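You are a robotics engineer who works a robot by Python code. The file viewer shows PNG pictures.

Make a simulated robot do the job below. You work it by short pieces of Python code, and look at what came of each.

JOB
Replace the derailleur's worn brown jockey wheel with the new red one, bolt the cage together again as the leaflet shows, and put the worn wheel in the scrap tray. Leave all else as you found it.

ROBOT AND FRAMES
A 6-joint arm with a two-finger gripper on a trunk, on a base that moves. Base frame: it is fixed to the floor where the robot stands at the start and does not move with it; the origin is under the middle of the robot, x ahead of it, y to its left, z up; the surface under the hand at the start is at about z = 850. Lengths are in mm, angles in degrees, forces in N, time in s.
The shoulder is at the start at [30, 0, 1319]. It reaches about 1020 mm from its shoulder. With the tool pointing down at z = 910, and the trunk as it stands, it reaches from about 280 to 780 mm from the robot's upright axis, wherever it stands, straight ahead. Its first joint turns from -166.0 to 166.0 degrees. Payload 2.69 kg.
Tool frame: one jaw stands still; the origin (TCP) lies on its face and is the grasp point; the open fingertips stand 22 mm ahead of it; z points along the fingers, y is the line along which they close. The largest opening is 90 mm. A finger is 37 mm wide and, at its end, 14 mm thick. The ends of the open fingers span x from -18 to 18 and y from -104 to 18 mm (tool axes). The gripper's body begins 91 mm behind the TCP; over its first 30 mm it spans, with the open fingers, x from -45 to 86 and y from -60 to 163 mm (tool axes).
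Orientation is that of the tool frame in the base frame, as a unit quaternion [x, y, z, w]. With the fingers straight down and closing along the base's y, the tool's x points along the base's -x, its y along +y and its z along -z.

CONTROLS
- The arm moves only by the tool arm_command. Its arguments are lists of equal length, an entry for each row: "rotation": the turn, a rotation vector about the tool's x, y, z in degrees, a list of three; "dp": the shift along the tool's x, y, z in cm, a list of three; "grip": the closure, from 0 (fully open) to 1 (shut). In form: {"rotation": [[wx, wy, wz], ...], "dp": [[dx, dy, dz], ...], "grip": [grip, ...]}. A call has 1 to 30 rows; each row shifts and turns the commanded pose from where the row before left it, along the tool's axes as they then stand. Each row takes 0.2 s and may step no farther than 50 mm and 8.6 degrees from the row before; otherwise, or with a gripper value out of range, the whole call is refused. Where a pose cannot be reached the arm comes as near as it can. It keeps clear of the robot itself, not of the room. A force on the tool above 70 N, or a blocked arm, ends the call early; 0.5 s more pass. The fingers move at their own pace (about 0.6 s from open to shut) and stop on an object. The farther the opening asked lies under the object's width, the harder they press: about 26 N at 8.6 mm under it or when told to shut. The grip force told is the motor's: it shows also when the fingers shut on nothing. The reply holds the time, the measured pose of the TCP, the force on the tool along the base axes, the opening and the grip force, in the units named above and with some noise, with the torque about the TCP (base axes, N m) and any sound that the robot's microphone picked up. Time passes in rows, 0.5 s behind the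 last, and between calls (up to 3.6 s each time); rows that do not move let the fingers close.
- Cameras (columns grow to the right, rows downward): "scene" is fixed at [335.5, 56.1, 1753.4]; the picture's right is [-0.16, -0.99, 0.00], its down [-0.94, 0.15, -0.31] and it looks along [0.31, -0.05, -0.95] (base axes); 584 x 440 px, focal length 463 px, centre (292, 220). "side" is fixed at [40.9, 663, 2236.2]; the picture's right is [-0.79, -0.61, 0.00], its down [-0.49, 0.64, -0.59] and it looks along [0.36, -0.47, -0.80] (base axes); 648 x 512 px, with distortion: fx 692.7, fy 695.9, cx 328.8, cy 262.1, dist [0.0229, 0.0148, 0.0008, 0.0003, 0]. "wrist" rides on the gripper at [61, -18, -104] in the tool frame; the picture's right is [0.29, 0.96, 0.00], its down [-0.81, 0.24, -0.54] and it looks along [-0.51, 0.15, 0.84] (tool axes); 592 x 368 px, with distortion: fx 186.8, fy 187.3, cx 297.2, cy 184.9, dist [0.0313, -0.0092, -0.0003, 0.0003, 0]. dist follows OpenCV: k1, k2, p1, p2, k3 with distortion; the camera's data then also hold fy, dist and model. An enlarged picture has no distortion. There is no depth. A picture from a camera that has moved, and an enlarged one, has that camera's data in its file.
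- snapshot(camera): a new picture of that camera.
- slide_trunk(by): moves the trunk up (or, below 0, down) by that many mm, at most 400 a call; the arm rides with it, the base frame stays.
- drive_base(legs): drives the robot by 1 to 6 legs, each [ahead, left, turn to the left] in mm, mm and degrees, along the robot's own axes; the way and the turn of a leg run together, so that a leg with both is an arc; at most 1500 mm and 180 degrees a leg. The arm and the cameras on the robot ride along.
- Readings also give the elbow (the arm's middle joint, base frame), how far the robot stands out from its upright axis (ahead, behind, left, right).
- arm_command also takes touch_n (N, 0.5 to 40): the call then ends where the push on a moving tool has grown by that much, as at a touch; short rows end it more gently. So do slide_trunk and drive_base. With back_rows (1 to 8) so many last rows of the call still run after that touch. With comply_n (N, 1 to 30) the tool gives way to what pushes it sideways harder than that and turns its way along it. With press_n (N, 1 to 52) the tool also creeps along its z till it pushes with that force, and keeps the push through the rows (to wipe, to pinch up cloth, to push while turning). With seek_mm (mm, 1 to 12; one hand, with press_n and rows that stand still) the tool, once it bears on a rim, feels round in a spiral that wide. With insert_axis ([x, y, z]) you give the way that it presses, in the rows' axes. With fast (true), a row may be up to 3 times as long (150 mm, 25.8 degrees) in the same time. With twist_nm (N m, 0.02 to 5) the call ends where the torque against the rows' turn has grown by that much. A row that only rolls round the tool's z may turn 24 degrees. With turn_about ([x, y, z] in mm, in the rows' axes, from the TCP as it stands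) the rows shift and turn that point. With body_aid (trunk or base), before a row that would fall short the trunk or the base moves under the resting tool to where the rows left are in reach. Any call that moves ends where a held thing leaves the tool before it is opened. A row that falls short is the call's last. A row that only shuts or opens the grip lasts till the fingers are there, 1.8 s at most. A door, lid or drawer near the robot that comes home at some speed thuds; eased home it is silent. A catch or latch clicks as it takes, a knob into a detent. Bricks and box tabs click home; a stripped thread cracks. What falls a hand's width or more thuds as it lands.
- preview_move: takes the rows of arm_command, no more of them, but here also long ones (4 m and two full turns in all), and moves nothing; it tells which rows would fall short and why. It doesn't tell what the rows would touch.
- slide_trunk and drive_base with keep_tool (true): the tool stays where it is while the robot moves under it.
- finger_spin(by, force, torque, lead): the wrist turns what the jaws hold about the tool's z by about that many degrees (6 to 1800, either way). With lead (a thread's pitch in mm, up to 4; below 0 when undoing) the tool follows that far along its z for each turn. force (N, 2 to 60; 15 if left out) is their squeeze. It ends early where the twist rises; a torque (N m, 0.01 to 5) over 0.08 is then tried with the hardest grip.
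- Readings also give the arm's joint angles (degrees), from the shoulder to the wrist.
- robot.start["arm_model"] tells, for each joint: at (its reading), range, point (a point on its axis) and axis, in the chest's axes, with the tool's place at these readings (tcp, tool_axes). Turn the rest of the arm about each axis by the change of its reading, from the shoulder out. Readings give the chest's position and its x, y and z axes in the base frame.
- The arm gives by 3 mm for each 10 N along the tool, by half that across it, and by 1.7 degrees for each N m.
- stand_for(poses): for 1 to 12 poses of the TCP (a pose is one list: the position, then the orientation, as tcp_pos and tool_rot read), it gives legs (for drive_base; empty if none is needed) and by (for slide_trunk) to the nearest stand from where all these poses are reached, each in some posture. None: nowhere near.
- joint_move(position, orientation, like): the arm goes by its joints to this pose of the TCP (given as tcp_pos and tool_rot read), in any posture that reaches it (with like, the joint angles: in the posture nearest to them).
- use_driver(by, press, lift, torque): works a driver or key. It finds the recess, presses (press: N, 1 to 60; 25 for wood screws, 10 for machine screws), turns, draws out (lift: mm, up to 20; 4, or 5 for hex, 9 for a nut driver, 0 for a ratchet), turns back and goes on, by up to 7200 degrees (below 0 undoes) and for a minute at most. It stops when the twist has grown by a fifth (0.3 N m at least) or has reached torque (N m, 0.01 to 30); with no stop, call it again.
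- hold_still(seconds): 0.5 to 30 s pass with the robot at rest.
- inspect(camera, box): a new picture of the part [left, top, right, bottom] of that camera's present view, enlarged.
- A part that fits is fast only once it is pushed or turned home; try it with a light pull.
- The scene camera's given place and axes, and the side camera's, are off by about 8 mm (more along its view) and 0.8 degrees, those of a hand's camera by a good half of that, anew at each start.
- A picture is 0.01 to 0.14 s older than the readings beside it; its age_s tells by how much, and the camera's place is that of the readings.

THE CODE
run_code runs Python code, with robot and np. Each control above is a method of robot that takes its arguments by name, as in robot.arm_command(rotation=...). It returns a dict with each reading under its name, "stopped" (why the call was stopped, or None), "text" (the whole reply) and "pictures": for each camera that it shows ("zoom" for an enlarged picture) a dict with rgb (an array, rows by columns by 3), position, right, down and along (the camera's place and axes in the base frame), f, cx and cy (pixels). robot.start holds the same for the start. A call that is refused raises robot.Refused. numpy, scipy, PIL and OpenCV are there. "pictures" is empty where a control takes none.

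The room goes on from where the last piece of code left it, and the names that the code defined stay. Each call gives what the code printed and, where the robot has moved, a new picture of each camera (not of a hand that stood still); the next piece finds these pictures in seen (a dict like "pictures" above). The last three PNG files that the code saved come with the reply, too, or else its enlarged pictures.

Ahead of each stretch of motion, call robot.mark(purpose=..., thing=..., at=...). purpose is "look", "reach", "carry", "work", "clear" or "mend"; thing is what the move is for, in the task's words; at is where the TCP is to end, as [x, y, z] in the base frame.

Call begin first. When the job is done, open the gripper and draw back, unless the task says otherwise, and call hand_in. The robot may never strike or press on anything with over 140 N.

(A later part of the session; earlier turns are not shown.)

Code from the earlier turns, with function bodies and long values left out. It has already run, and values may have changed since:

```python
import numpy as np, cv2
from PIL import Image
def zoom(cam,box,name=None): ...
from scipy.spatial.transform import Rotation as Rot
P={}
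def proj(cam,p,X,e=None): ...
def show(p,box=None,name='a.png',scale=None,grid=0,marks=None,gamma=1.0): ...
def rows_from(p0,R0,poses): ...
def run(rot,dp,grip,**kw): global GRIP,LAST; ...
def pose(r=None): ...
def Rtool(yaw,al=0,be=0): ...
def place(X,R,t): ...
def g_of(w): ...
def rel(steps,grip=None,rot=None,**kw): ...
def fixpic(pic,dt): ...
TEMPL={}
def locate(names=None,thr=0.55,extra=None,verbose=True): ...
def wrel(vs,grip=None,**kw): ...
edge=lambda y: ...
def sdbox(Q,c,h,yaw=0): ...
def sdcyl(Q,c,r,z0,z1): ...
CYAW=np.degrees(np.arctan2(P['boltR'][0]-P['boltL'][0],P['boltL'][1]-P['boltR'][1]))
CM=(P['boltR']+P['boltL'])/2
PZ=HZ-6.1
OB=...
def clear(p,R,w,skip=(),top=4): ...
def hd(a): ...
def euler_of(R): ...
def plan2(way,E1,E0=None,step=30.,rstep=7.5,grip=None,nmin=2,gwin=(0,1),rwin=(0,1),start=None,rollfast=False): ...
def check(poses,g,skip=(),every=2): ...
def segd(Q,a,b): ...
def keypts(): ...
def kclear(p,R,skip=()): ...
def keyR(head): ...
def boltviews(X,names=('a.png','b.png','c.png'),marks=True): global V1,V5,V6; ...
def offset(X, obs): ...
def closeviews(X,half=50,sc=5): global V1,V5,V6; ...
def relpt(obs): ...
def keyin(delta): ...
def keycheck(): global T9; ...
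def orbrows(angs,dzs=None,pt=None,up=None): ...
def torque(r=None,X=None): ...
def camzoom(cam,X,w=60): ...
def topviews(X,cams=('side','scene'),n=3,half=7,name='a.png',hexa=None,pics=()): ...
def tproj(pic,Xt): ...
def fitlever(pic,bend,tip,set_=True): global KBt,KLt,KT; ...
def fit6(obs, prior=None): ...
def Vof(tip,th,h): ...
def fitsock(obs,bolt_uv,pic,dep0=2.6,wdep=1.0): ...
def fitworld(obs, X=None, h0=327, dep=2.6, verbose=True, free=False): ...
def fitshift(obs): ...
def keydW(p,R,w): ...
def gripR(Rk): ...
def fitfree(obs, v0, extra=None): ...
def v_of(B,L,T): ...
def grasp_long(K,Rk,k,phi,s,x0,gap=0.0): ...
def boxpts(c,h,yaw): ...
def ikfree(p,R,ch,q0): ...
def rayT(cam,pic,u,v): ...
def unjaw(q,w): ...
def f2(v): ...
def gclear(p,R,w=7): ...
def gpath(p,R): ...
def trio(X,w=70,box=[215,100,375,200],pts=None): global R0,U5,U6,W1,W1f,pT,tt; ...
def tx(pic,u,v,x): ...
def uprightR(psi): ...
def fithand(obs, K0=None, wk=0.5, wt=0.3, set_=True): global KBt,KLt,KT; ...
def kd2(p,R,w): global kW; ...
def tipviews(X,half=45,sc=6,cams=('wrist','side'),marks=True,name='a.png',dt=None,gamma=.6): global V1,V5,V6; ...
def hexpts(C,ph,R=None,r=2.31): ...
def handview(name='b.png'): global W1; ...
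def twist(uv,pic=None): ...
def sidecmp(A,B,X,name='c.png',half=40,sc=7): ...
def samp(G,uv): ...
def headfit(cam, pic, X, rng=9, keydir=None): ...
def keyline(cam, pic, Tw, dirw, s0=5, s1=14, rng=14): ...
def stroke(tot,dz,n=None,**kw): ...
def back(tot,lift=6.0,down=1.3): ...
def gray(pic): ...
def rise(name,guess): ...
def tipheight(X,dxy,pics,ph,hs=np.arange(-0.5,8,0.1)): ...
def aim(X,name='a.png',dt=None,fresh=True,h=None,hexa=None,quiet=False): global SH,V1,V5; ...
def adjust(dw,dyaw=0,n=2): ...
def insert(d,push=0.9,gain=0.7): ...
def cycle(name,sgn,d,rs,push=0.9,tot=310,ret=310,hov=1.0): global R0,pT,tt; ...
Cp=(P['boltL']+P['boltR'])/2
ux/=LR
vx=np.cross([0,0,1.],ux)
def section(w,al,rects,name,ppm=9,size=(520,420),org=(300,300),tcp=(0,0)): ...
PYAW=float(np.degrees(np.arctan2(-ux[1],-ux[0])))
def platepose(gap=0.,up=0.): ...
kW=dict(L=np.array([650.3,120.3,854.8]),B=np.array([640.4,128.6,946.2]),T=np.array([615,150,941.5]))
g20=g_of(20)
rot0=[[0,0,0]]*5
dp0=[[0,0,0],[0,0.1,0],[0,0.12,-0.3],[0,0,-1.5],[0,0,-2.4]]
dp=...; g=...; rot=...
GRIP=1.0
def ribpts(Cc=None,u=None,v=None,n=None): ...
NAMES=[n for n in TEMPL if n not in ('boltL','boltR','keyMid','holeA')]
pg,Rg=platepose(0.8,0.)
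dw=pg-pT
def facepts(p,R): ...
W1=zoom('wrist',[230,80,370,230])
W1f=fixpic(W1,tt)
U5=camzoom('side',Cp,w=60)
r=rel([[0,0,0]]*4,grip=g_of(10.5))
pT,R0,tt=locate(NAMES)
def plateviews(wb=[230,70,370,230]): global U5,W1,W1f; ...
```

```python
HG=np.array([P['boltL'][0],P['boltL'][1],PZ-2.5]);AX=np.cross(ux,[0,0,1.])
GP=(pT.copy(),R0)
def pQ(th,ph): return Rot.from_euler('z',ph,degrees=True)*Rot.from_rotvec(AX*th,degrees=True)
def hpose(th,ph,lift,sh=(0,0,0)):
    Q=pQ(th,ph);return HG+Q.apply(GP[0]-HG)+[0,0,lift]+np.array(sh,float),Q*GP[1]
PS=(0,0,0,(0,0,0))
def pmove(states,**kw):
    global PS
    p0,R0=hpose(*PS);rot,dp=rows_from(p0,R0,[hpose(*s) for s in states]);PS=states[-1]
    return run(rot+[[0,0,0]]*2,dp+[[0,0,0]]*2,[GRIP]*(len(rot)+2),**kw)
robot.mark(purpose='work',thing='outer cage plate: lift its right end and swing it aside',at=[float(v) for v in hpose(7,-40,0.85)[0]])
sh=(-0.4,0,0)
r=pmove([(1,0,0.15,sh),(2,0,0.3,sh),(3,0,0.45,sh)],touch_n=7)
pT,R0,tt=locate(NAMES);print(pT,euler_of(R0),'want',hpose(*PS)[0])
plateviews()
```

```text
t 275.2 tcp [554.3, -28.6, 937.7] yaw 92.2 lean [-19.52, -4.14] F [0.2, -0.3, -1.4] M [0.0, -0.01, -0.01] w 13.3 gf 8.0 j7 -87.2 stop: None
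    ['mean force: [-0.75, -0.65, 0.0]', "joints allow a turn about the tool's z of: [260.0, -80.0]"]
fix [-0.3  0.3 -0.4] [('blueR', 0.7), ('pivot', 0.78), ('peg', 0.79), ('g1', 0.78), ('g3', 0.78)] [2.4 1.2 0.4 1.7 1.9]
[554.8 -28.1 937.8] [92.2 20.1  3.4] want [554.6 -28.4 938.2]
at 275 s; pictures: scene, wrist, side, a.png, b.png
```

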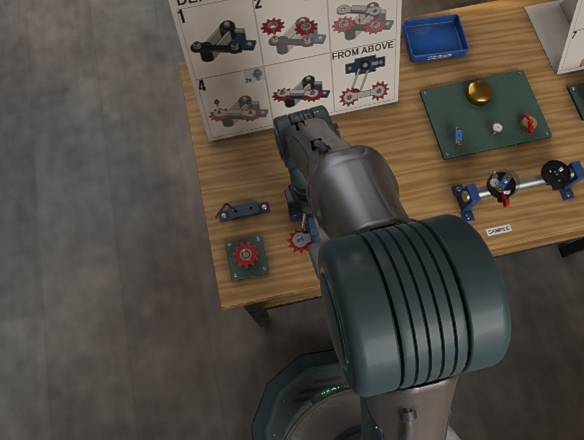

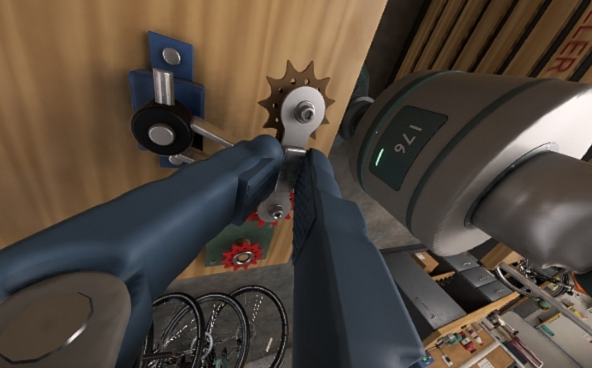

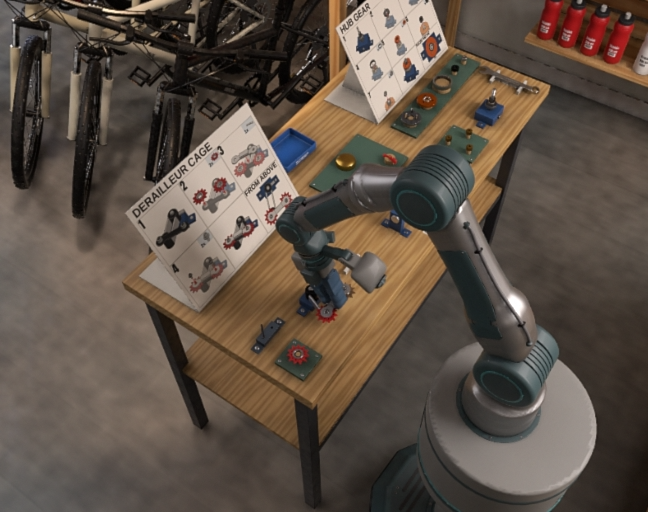

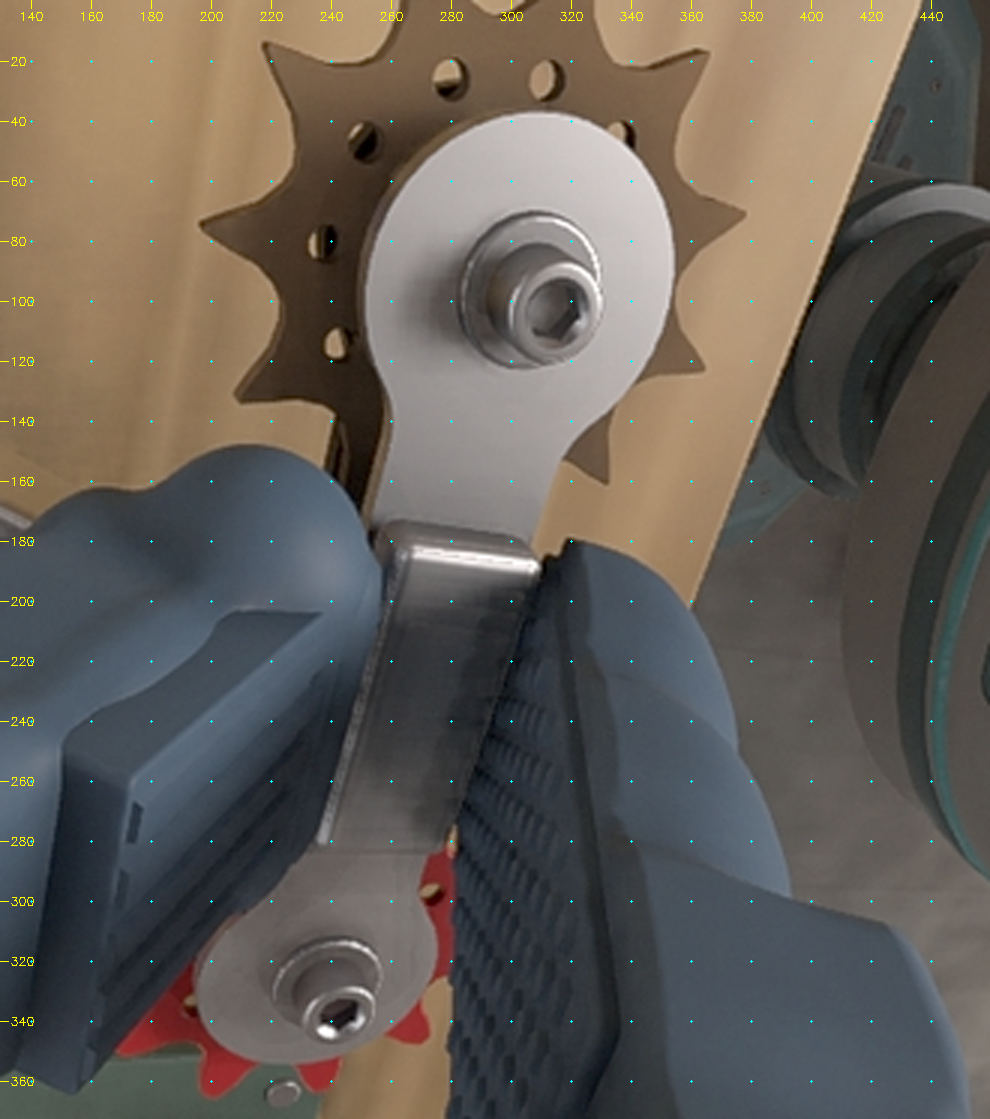

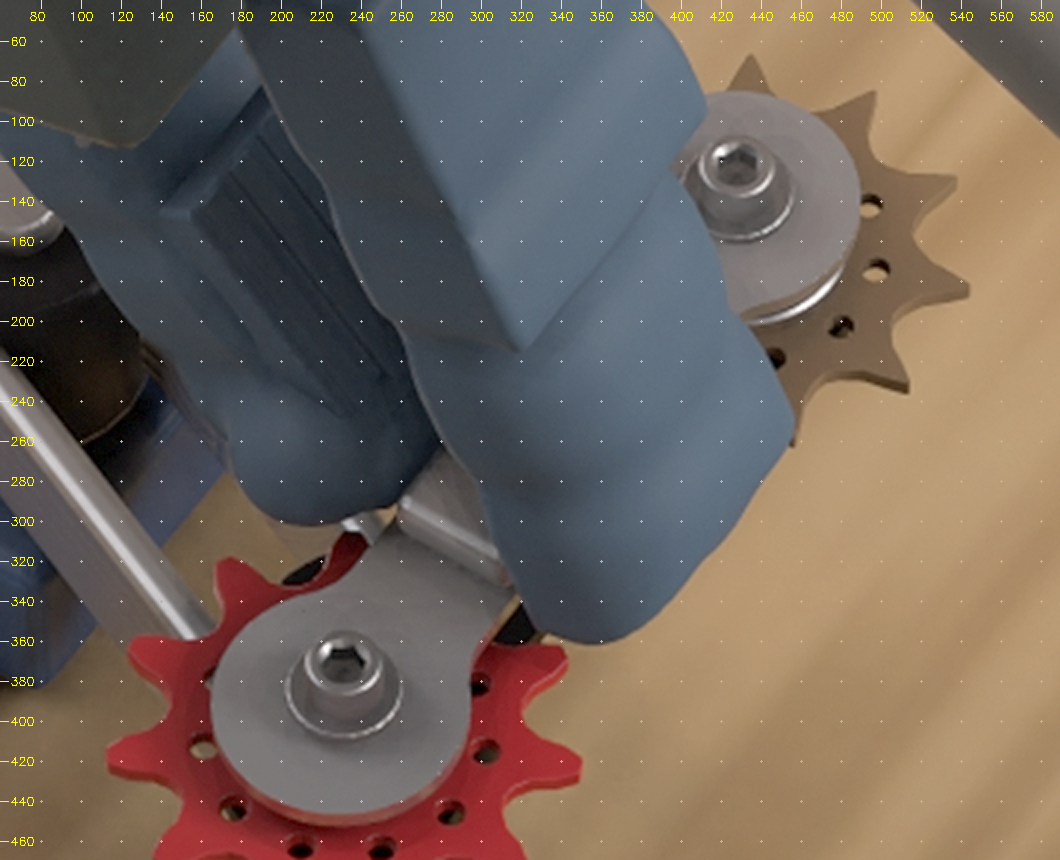

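```python
r=pmove([(4.3,0,0.7,sh),(5.7,0,0.95,sh),(7,0,1.15,sh)],touch_n=7)
pT,R0,tt=locate(NAMES);print(pT,euler_of(R0),'want',hpose(*PS)[0])
plateviews()
print(rise('boltR',9.5))
```

```text
t 276.4 tcp [554.2, -26.4, 940.7] yaw 90.7 lean [-19.37, -8.07] F [-0.3, -0.2, -1.1] M [-0.05, 0.01, 0.03] w 13.3 gf 7.8 j7 -82.1 stop: None
    ['mean force: [-0.17, -0.08, -1.48]', "joints allow a turn about the tool's z of: [250.0, -90.0]"]
fix [-0.7  0.6 -0.4] [('blueR', 0.62), ('pivot', 0.71), ('peg', 0.71), ('g1', 0.74), ('g3', 0.84)] [2.3 0.9 0.9 1.3 2.3]
[554.8 -26.6 941.3] [90.6 20.1  7.8] want [554.5 -26.8 941.3]
(np.float64(7.46), np.float64(-5.1), np.float64(14.4))
at 276 s; pictures: scene, wrist, side, a.png, b.png
```

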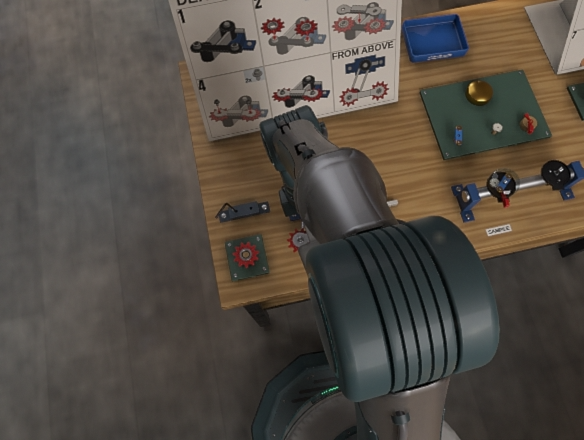

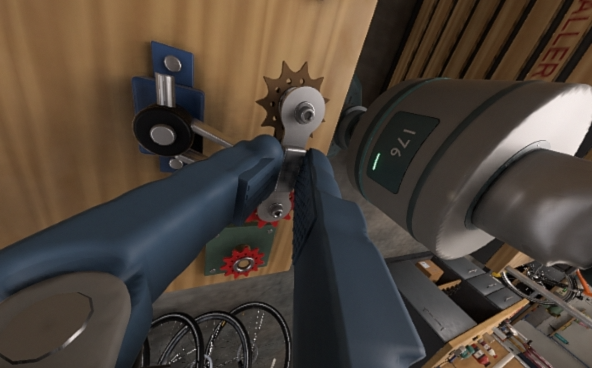

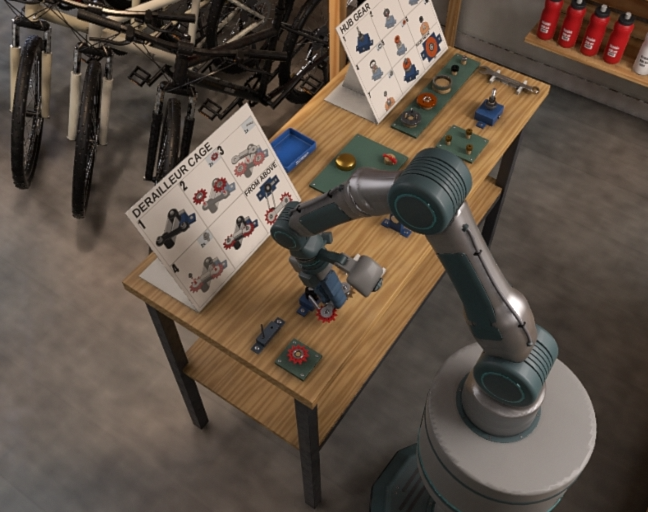

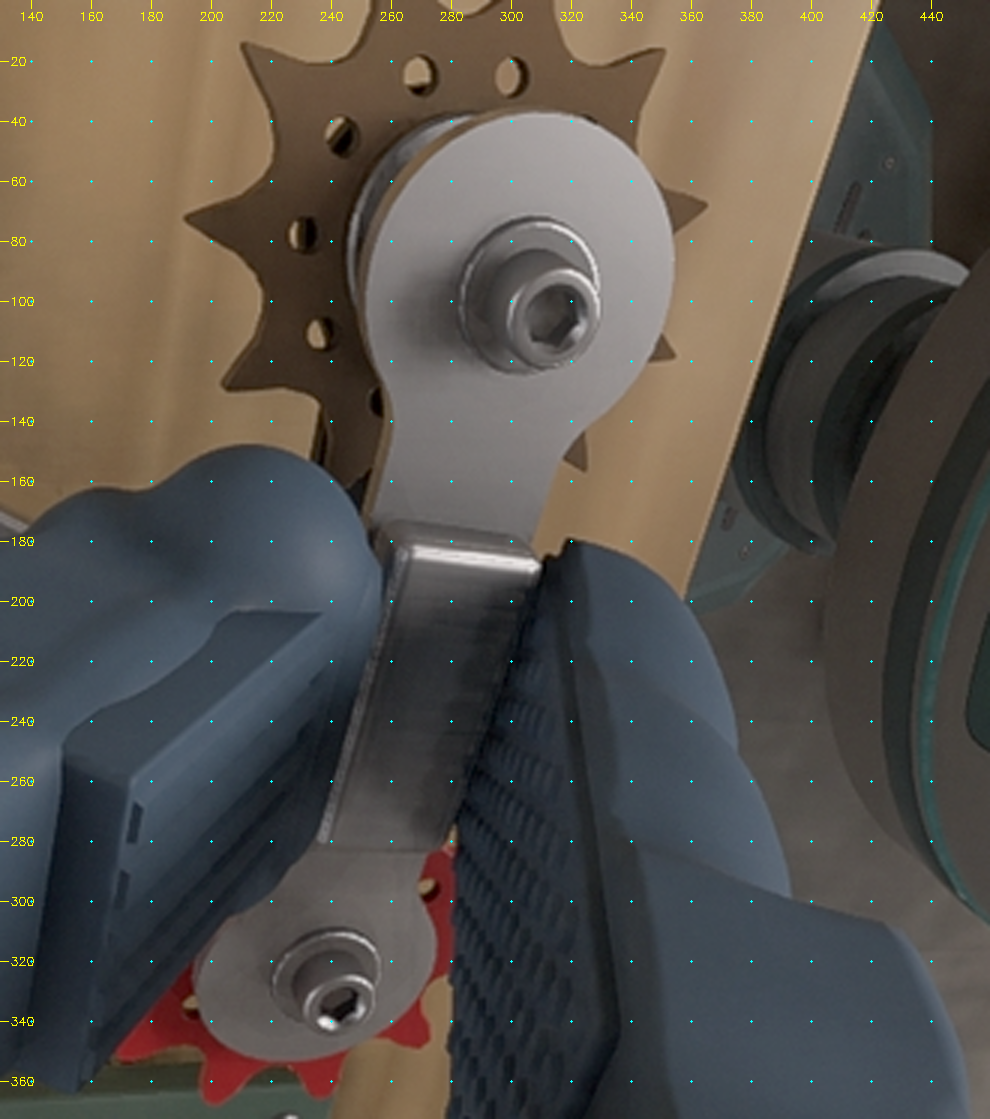

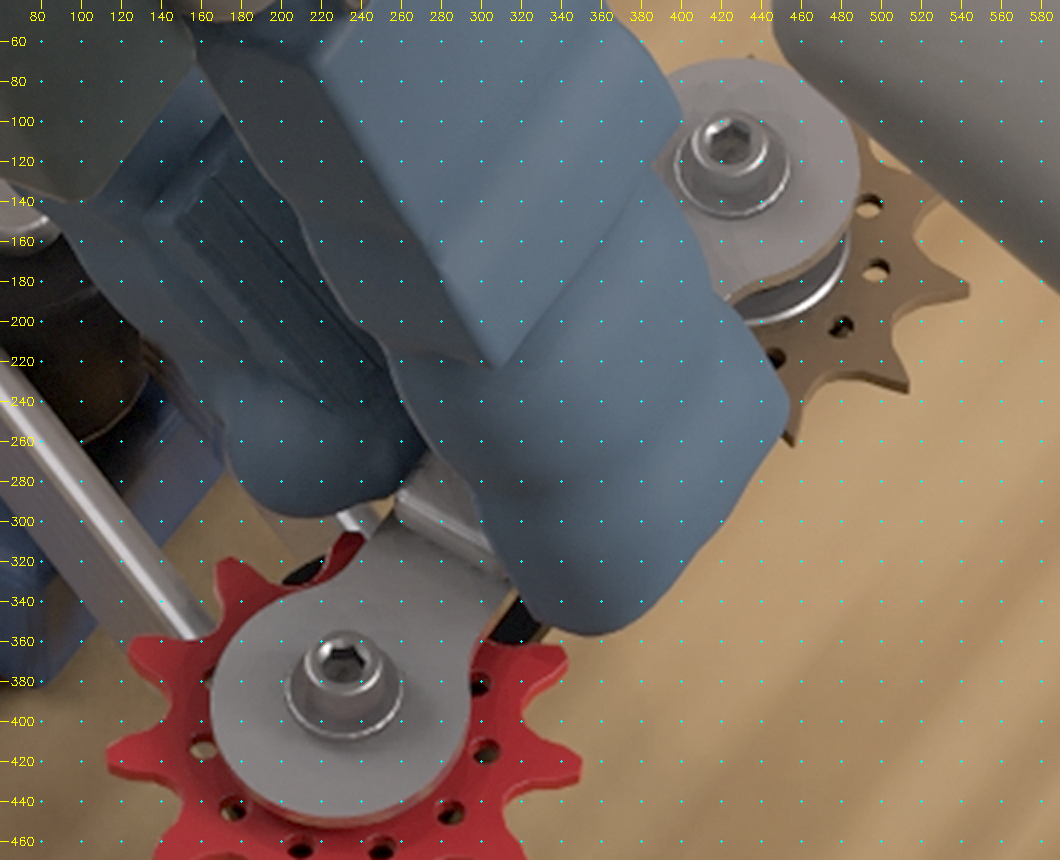

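```python
REFUP=dict(U5=U5,W1=W1,tt=tt.copy(),pT=pT.copy(),R0=R0)
r=pmove([(7,-1.5,1.15,sh),(7,-3,1.15,sh)],touch_n=4)
pT,R0,tt=locate(NAMES);print(pT,euler_of(R0),'want',hpose(*PS)[0])
W1=zoom('wrist',[230,70,370,230])
Image.fromarray(np.hstack([cv2.resize(q['rgb'][20:190,230:390],None,fx=3,fy=3,interpolation=cv2.INTER_CUBIC) for q in (REFUP['W1'],W1)])).save('a.png')
```

```text
t 277.4 tcp [553.4, -26.1, 940.4] yaw 87.7 lean [-19.88, -6.93] F [-0.3, -0.4, 0.6] M [0.02, 0.02, -0.01] w 13.3 gf 7.5 j7 -80.4 stop: None
    ['mean force: [-0.71, -0.6, 0.53]', "joints allow a turn about the tool's z of: [250.0, -90.0]"]
fix [-0.3 -0.5 -0.5] [('blueR', 0.65), ('pivot', 0.72), ('peg', 0.73), ('g2', 0.81), ('g1', 0.73), ('g3', 0.83)] [2.  0.8 0.5 1.2 1.  1.9]
[553.2 -26.5 941.2] [87.7 20.3  7.8] want [552.7 -26.8 941.3]
at 277 s; pictures: scene, wrist, side, a.png
```

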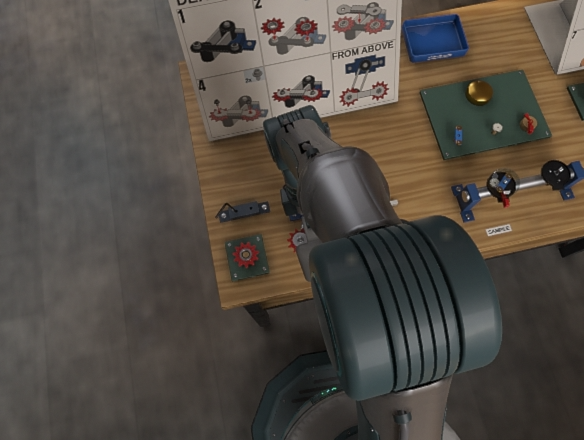

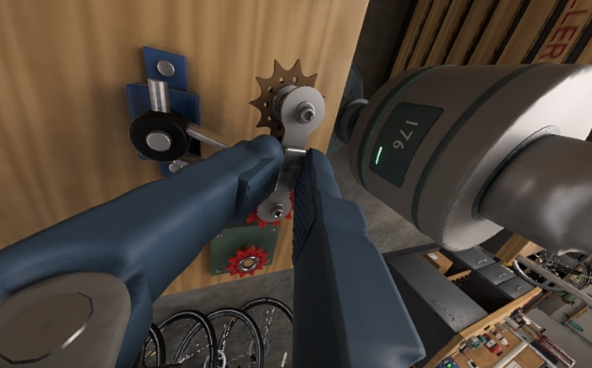

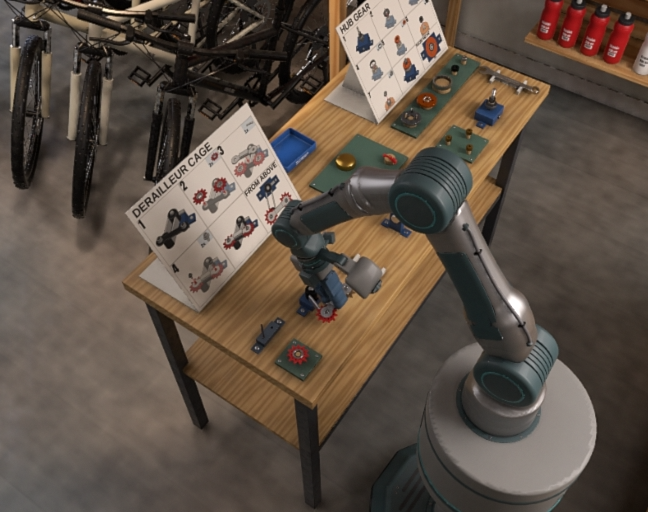

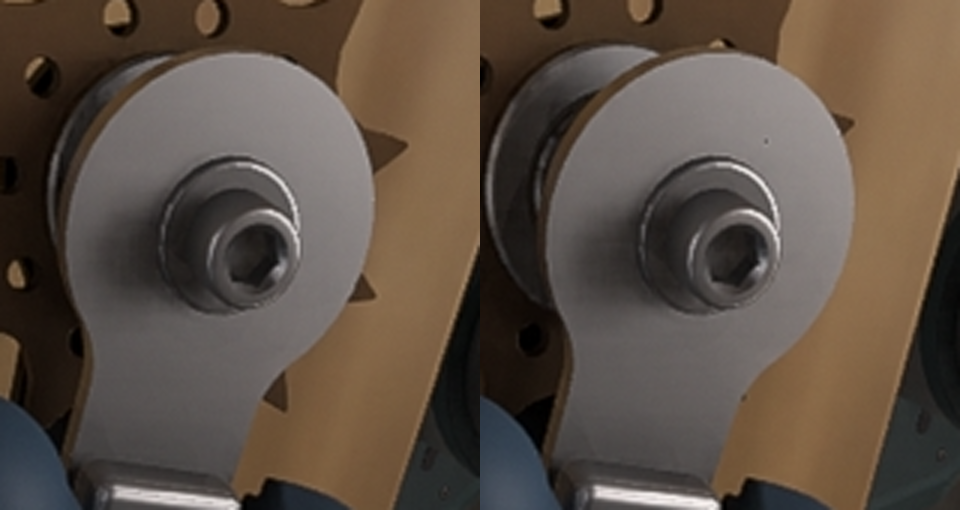

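```python
sts=[(7,-7,1.15,sh),(7,-13,1.15,sh),(7,-19,1.1,sh),(6.5,-25,1.1,sh),(5.5,-31,1.0,sh),(3.5,-36,0.9,sh),(0.5,-39.5,0.8,sh),(-2.5,-41.3,0.8,sh),(-5,-42,0.95,sh)]
print([clear(*hpose(*s),13,skip=('rib','discR','discL','headR'))[0] for s in sts])
r=pmove(sts,touch_n=6)
pT,R0,tt=locate(NAMES);print(pT,euler_of(R0),'want',hpose(*PS)[0])
plateviews()
```

```text
[(5.6, 'mov', 'wheelL'), (5.6, 'mov', 'wheelL'), (5.6, 'mov', 'wheelL'), (5.4, 'mov', 'wheelL'), (5.1, 'mov', 'wheelL'), (3.6, 'mov', 'wheelR'), (1.1, 'mov', 'wheelR'), (-1.4, 'mov', 'wheelR'), (-1.7, 'mov', 'wheelR')]
t 279.8 tcp [529.6, -21.2, 933.5] yaw 53.2 lean [-12.54, 15.83] F [-0.3, -0.5, -0.4] M [0.01, 0.05, -0.01] w 13.0 gf 7.1 j7 -72.2 stop: None
    ['mean force: [-0.1, -0.64, -0.22]', "joints allow a turn about the tool's z of: [240.0, -100.0]"]
fix [0.4 1.2 0.3] [('blueR', 0.69), ('holeB', 0.9)] [0.7 1.5]
[529.2 -20.7 933.7] [53.2 20.1 -5.1] want [529.1 -20.9 933.5]
at 280 s; pictures: scene, wrist, side, a.png, b.png
```

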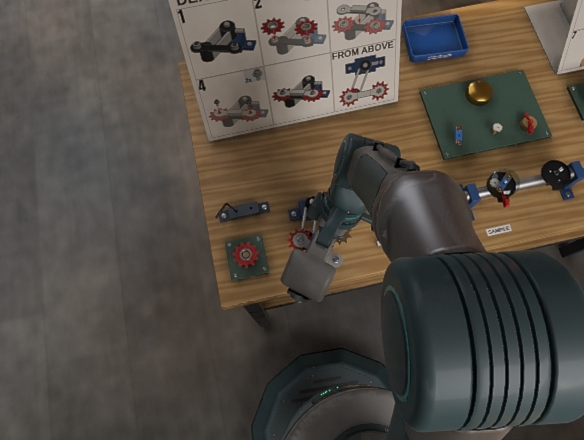

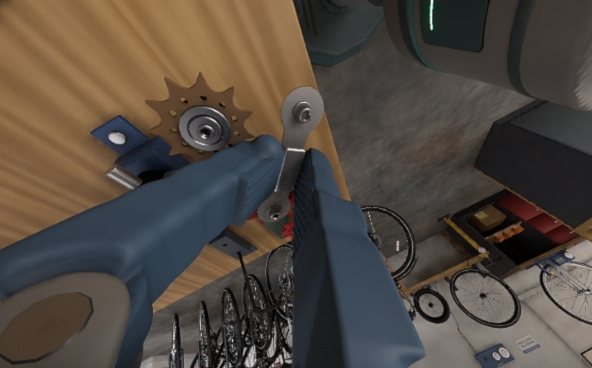

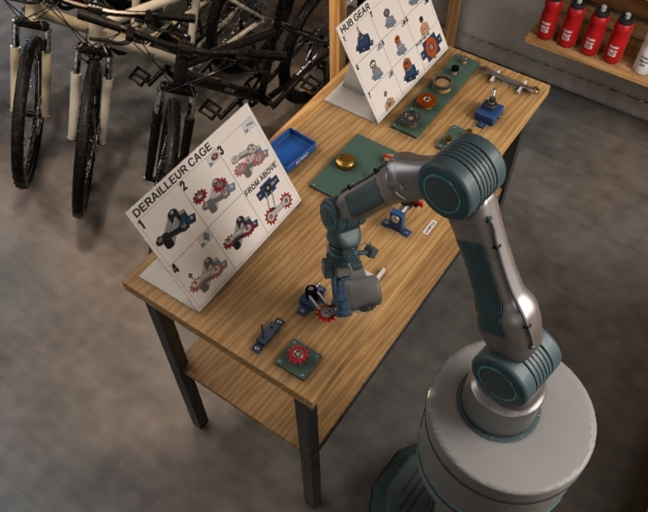

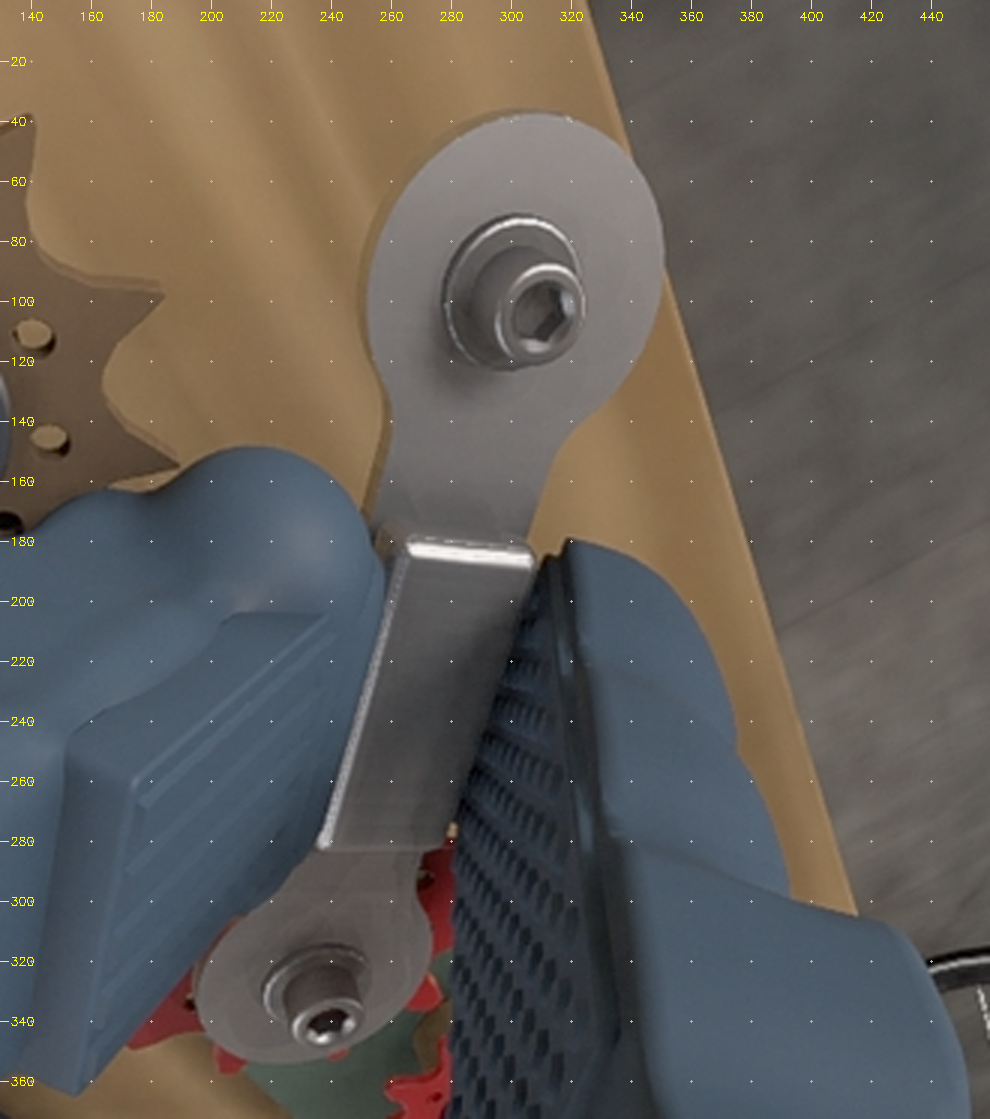

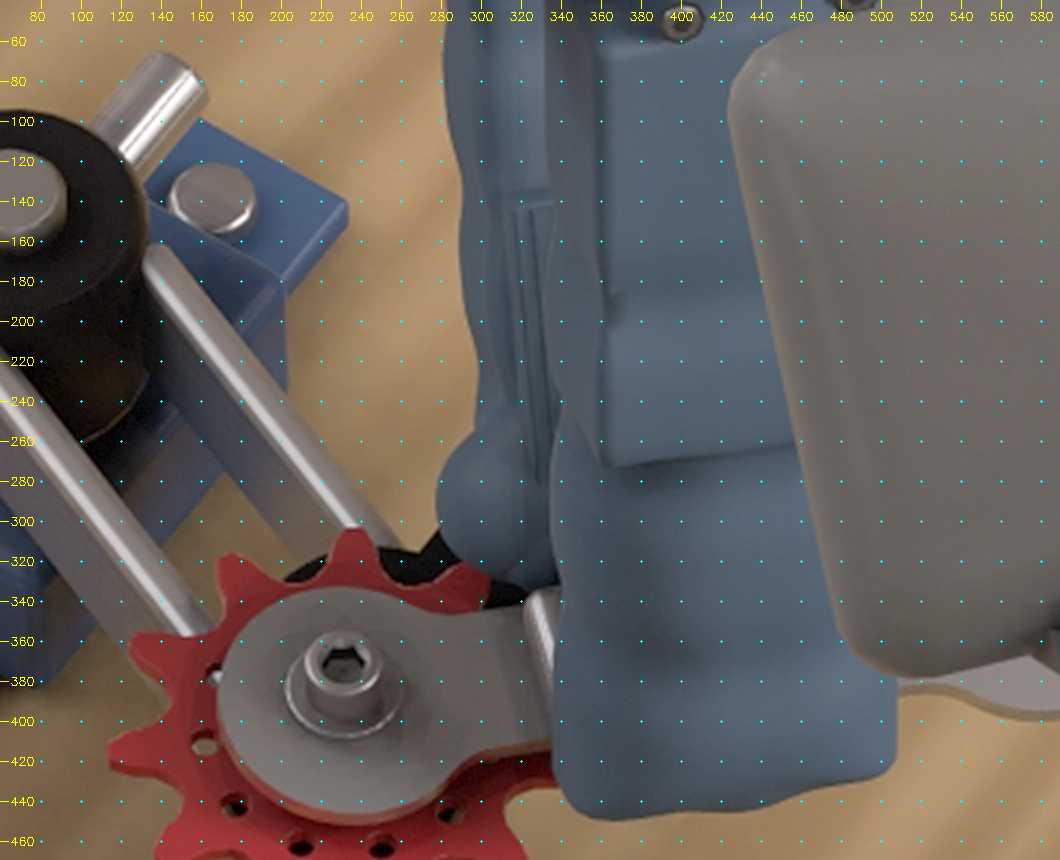

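```python
for ph in (-42,-46,-50,-54):
    p,R=hpose(-6,ph,1.0,sh)
    yh=hd(PYAW+90+ph)
    print(ph,[clear(p+yh*gp,R,w,skip=('rib','discR','discL','headR'),top=2) for w,gp in ((13,0),(18,2),(22,2.5))])
```

```text
-42 [[(-1.7, 'mov', 'wheelR'), (1.1, 'fix', 'wheelL')], [(-1.7, 'mov', 'wheelR'), (1.0, 'mov', 'wheelL')], [(-1.7, 'mov', 'wheelR'), (1.7, 'fix', 'wheelL')]]
-46 [[(-1.7, 'mov', 'wheelR'), (1.1, 'fix', 'wheelL')], [(-1.7, 'mov', 'wheelR'), (1.1, 'mov', 'wheelL')], [(-1.7, 'mov', 'wheelR'), (1.7, 'fix', 'wheelL')]]
-50 [[(-1.1, 'mov', 'wheelR'), (1.1, 'fix', 'wheelL')], [(-1.7, 'mov', 'wheelR'), (1.1, 'mov', 'wheelL')], [(-1.7, 'mov', 'wheelR'), (1.7, 'fix', 'wheelL')]]
-54 [[(1.1, 'fix', 'wheelL'), (1.1, 'mov', 'wheelR')], [(-1.5, 'mov', 'wheelR'), (1.1, 'mov', 'wheelL')], [(-1.6, 'mov', 'wheelR'), (1.7, 'fix', 'wheelL')]]
at 280 s; pictures: none, as the robot has not moved
```

```python
OB['inner']=lambda Q:np.minimum(np.minimum(sdcyl(Q,P['boltR'],13.5,PZ-14,PZ-11),sdcyl(Q,P['boltL'],13.5,PZ-14,PZ-11)),sdbox(Q,[CM[0],CM[1],PZ-12.5],[7.7,37,1.5],CYAW))
SK=('rib','discR','discL','headR')
sts=[(-3,-44,0.85,sh),(-1.5,-49,0.8,sh),(-1.5,-55,0.8,sh),(-2.5,-61,0.8,sh),(-4,-66,0.9,sh),(-5.3,-69,1.0,sh),(-6,-70,1.05,sh)]
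print([clear(*hpose(*s),13,skip=SK,top=2) for s in sts])
p,R=hpose(*sts[-1]);yh=hd(PYAW+90-70)
print([clear(p+yh*gp,R,w,skip=SK,top=3) for w,gp in ((13,0),(18,2),(22,2.5))])
check([hpose(*s) for s in sts],[g_of(13)]*len(sts),skip=SK)
```

```text
[[(-1.5, 'mov', 'wheelR'), (2.1, 'fix', 'wheelL')], [(0.4, 'mov', 'wheelR'), (2.6, 'fix', 'wheelL')], [(2.6, 'fix', 'wheelL'), (3.0, 'mov', 'wheelL')], [(2.2, 'fix', 'wheelL'), (2.7, 'mov', 'wheelL')], [(1.8, 'fix', 'wheelL'), (2.4, 'mov', 'wheelL')], [(1.4, 'fix', 'wheelL'), (2.1, 'mov', 'wheelL')], [(1.2, 'fix', 'wheelL'), (1.9, 'mov', 'wheelL')]]
[[(1.2, 'fix', 'wheelL'), (1.9, 'mov', 'wheelL'), (6.8, 'mov', 'inner')], [(1.2, 'mov', 'wheelL'), (1.5, 'fix', 'wheelL'), (4.5, 'mov', 'inner')], [(1.7, 'fix', 'wheelL'), (2.1, 'mov', 'wheelL'), (2.3, 'mov', 'inner')]]
rows 7 clear (-1.5, 'mov', 'wheelR', 0) ik err 0.0 end q [  7.7  18.6 130.2  31.4  41.8 -57.8] min|j6| 42.0 max dq [0.6 1.2 2.3 3.7 2.8 5.2]
at 280 s; pictures: none, as the robot has not moved
```

```python
r=pmove(sts,touch_n=6)
pT,R0,tt=locate(NAMES);print(pT,euler_of(R0),'want',hpose(*PS)[0])
plateviews()
```

```text
t 281.8 tcp [517.2, -6.2, 933.6] yaw 25.4 lean [-2.97, 20.23] F [-0.3, -1.5, 1.2] M [0.02, -0.01, -0.01] w 13.0 gf 5.9 j7 -56.8 stop: None
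    ['mean force: [0.08, -1.39, 1.11]', "joints allow a turn about the tool's z of: [230.0, -110.0]"]
fix [-0.2  1.3  0.4] [('holeB', 0.9), ('hldR', 0.68)] [0.2 0.2]
[518.2  -5.5 933.9] [25.4 20.  -5.9] want [518.5  -5.5 932.9]
at 282 s; pictures: scene, wrist, side, a.png, b.png
```

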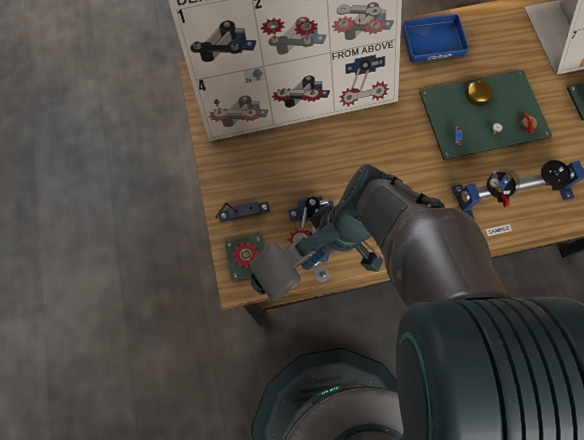

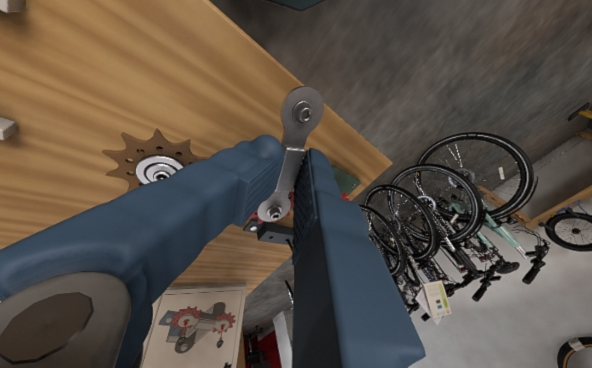

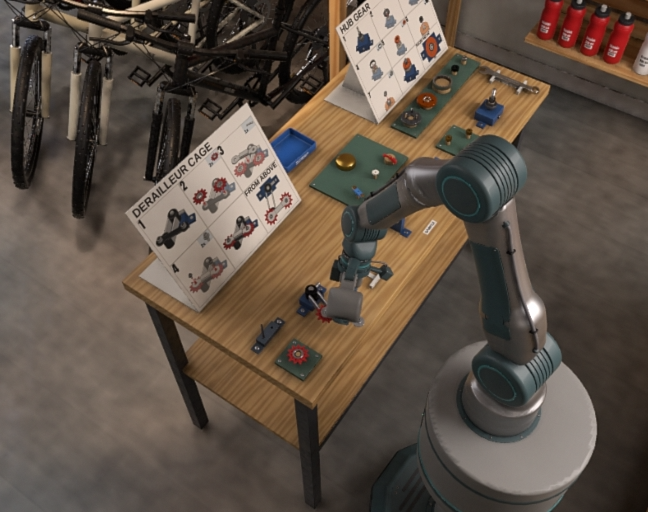

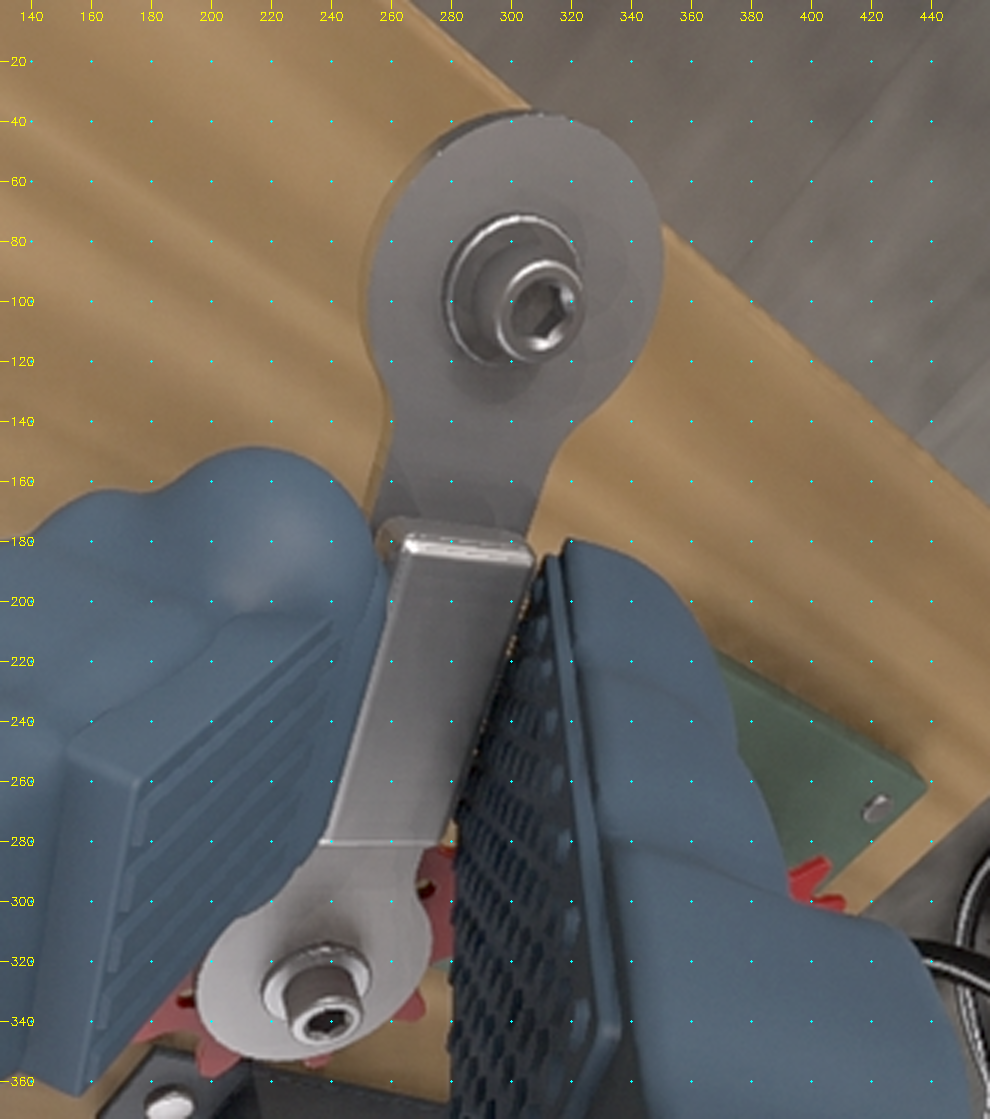

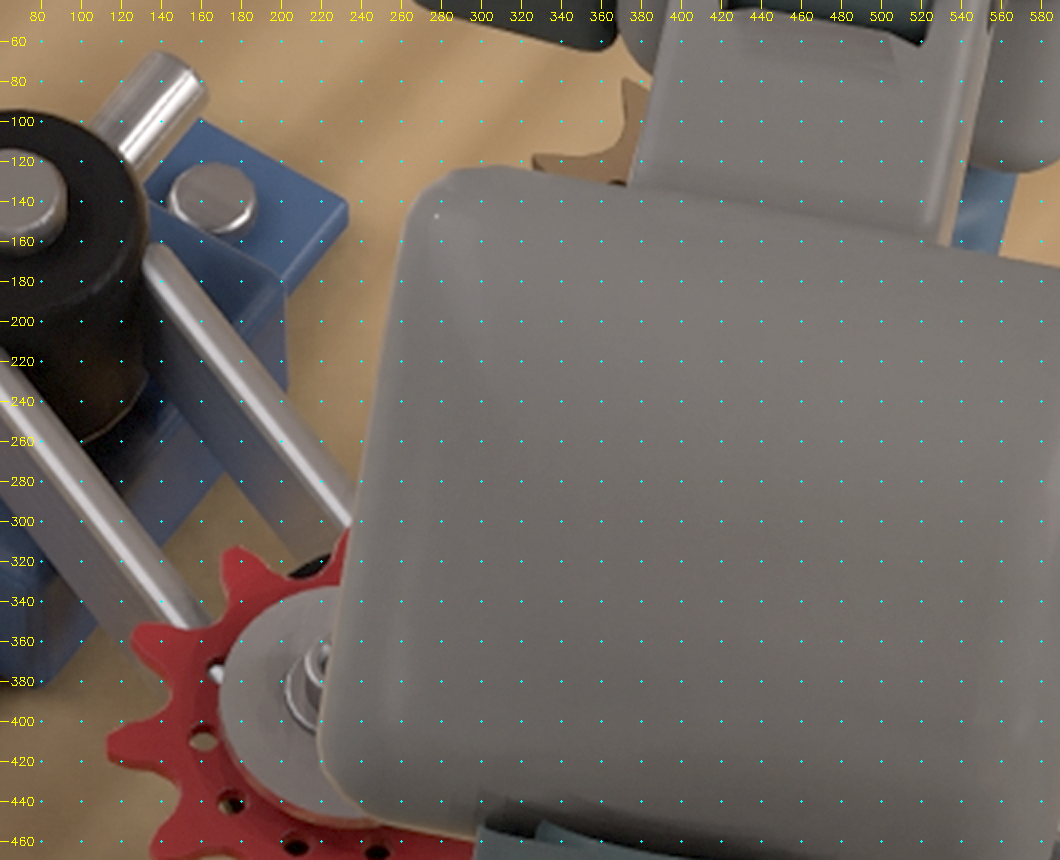

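```python
PREL=dict(pT=pT.copy(),R0=R0,W1=W1,PS=PS)
def plate_ob(th,ph,lift):
    Q=pQ(th,ph);Qi=Q.inv()
    def f(X):
        Y=HG+Qi.apply(X-HG-[0,0,lift])
        return np.minimum.reduce([sdcyl(Y,P['boltR'],13.5,PZ-2.5,PZ),sdcyl(Y,P['boltL'],13.5,PZ-2.5,PZ),sdbox(Y,[CM[0],CM[1],PZ-1.25],[7.7,37,1.25],CYAW),sdbox(Y,[CM[0],CM[1],PZ+2.5],[7,17.2,2.5],CYAW),sdcyl(Y,P['boltR'],4.3,PZ-8,PZ+6.1)])
    return f
OB0=dict(OB)
for k in ('rib','discR','discL','headR'): OB.pop(k)
OB['plate']=plate_ob(-6.5,-70,1.0)
OB['key']=lambda Q:np.minimum(segd(Q,kW['B'],kW['L']),segd(Q,kW['B'],kW['T']))-2.3
WR=np.array([P['boltR'][0],P['boltR'][1],PZ-6.5])
def wheelpose(C,yaw,gap=0.,up=0.,rad=22.8,zt=9.5,al=0.):
    R=Rtool(yaw,al,0);return place(C+[0,0,up],R,[0,0.7-rad-gap,zt]),R
for yaw in (85,93,100): print(yaw,clear(*wheelpose(WR,yaw,3),55,top=5))
HS=np.array([651.3,87,866.5+4])
for yaw in (70,80,93): print('holder',yaw,clear(*wheelpose(HS,yaw,3),54,top=4))
NW=np.array([P['peg'][0],P['peg'][1],880.])
for yaw in (45,60,75,93): print('new',yaw,clear(*wheelpose(NW,yaw,3),55,top=4))
p0,R0=pose();yh=hd(PYAW+90-70)
pg,Rg=wheelpose(WR,95,3,16)
rot0,dp0=rows_from(p0,R0,[(p0+v,R0) for v in ([0,0,0],yh*1.0+[0,0,0],yh*2.2+[0,0,1.0],yh*2+[0,0,8],yh*0+[0,0,18])])
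p1=p0+[0,0,18];G0=GRIP;GRIP=g_of(19)
rot,dp,g,poses=plan2([p1+[5,-12,12],np.array([532,-55,957.]),pg-tt],(95,0,0),start=(p1,R0),step=20,grip=g_of(55),gwin=(0.15,0.9));GRIP=G0
print(check(poses,g,every=1))
```

```text
85 [(1.0, 'fix', 'wheelR'), (5.5, 'mov', 'wheelR'), (11.0, 'fix', 'inner'), (17.1, 'mov', 'inner'), (20.3, 'mov', 'pivot')]
93 [(1.0, 'fix', 'wheelR'), (5.5, 'mov', 'wheelR'), (11.0, 'fix', 'inner'), (16.7, 'mov', 'links'), (17.1, 'mov', 'inner')]
100 [(1.0, 'fix', 'wheelR'), (5.5, 'mov', 'wheelR'), (11.0, 'fix', 'inner'), (14.1, 'mov', 'links'), (17.1, 'mov', 'inner')]
holder 70 [(6.0, 'fix', 'bench'), (6.0, 'fix', 'holder'), (13.4, 'mov', 'bench'), (14.3, 'fix', 'key')]
holder 80 [(6.0, 'fix', 'bench'), (9.9, 'fix', 'holder'), (13.4, 'mov', 'bench'), (14.3, 'fix', 'green')]
holder 93 [(6.0, 'fix', 'bench'), (13.4, 'mov', 'bench'), (14.0, 'fix', 'holder'), (15.5, 'fix', 'green')]
new 45 [(1.0, 'fix', 'newwheel'), (5.2, 'mov', 'newwheel'), (8.9, 'fix', 'green'), (15.5, 'fix', 'bench')]
new 60 [(1.0, 'fix', 'newwheel'), (5.2, 'mov', 'newwheel'), (8.9, 'fix', 'green'), (15.5, 'fix', 'bench')]
new 75 [(1.0, 'fix', 'newwheel'), (5.2, 'mov', 'newwheel'), (8.9, 'fix', 'green'), (15.5, 'fix', 'bench')]
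new 93 [(1.0, 'fix', 'newwheel'), (5.2, 'mov', 'newwheel'), (8.9, 'fix', 'green'), (15.5, 'fix', 'bench')]
rows 12 clear (2.9, 'fix', 'wheelR', 11) ik err 0.0 end q [  4.8  16.4 129.    0.2  34.8 -99.9] min|j6| 35.0 max dq [0.7 0.3 1.3 3.5 2.6 5.1]
(2.9, 8.847916244492891e-12)
at 282 s; pictures: none, as the robot has not moved
```

```python
robot.mark(purpose='clear',thing='outer cage plate',at=[float(v) for v in p1])
pg,Rg=wheelpose(WR,95,4,18)
G0=GRIP;GRIP=g_of(19)
rot,dp,g,poses=plan2([p1+[5,-12,12],np.array([532,-55,957.]),pg-tt],(95,0,0),start=(p1,R0),step=20,grip=g_of(56),gwin=(0.15,0.9));GRIP=G0
r=run(rot0,dp0,[g_of(19)]*5)
if not r['stopped']:
    robot.mark(purpose='reach',thing='worn brown jockey wheel',at=[float(v) for v in wheelpose(WR,95)[0]])
    r=run(rot,dp,g)
pT,R0,tt=locate(NAMES);print(pT,euler_of(R0),'want',pg)
def circ(C,r,n=36): return np.array([C+hd(a)*r for a in np.arange(n)*360/n])
W1=zoom('wrist',[170,90,350,230]);W1f=fixpic(W1,tt)
show(W1,None,'a.png',scale=2,gamma=.7,grid=20,marks=[(proj('wrist',W1f,circ(WR+[0,0,1.5],23.3)),(0,255,0)),(proj('wrist',W1f,np.vstack([circ(WR+[0,0,4],6.5),circ(WR+[0,0,4],11)])),(255,0,0))])
U5=camzoom('side',np.array([535,-30,912.]),w=80);show(U5,[60,40,590,470],'b.png',scale=2,gamma=.65,grid=20)
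```

```text
t 283.6 tcp [518.7, -5.7, 949.6] yaw 25.5 lean [-2.69, 20.51] F [0.0, 0.0, -1.0] M [0.02, 0.0, 0.01] w 18.8 gf 0.0 j7 -55.3 stop: None
    ["joints allow a turn about the tool's z of: [220.0, -110.0]"]
t 286.4 tcp [532.3, -68.0, 937.5] yaw 94.9 lean [0.63, 0.35] F [-0.1, 0.7, 0.6] M [-0.02, -0.02, 0.05] w 55.1 gf 0.1 j7 -99.9 stop: None
    ["joints allow a turn about the tool's z of: [270.0, -70.0]"]
fix [-1.4  1.5  0.6] [('blueR', 0.78), ('peg', 0.79), ('g2', 0.81), ('g1', 0.66), ('g3', 0.78)] [1.5 2.2 1.8 0.8 0.6]
[534.4 -67.6 938. ] [94.9 -0.6 -0.3] want [533.8 -69.1 939.7]
at 286 s; pictures: scene, wrist, side, a.png, b.png
```

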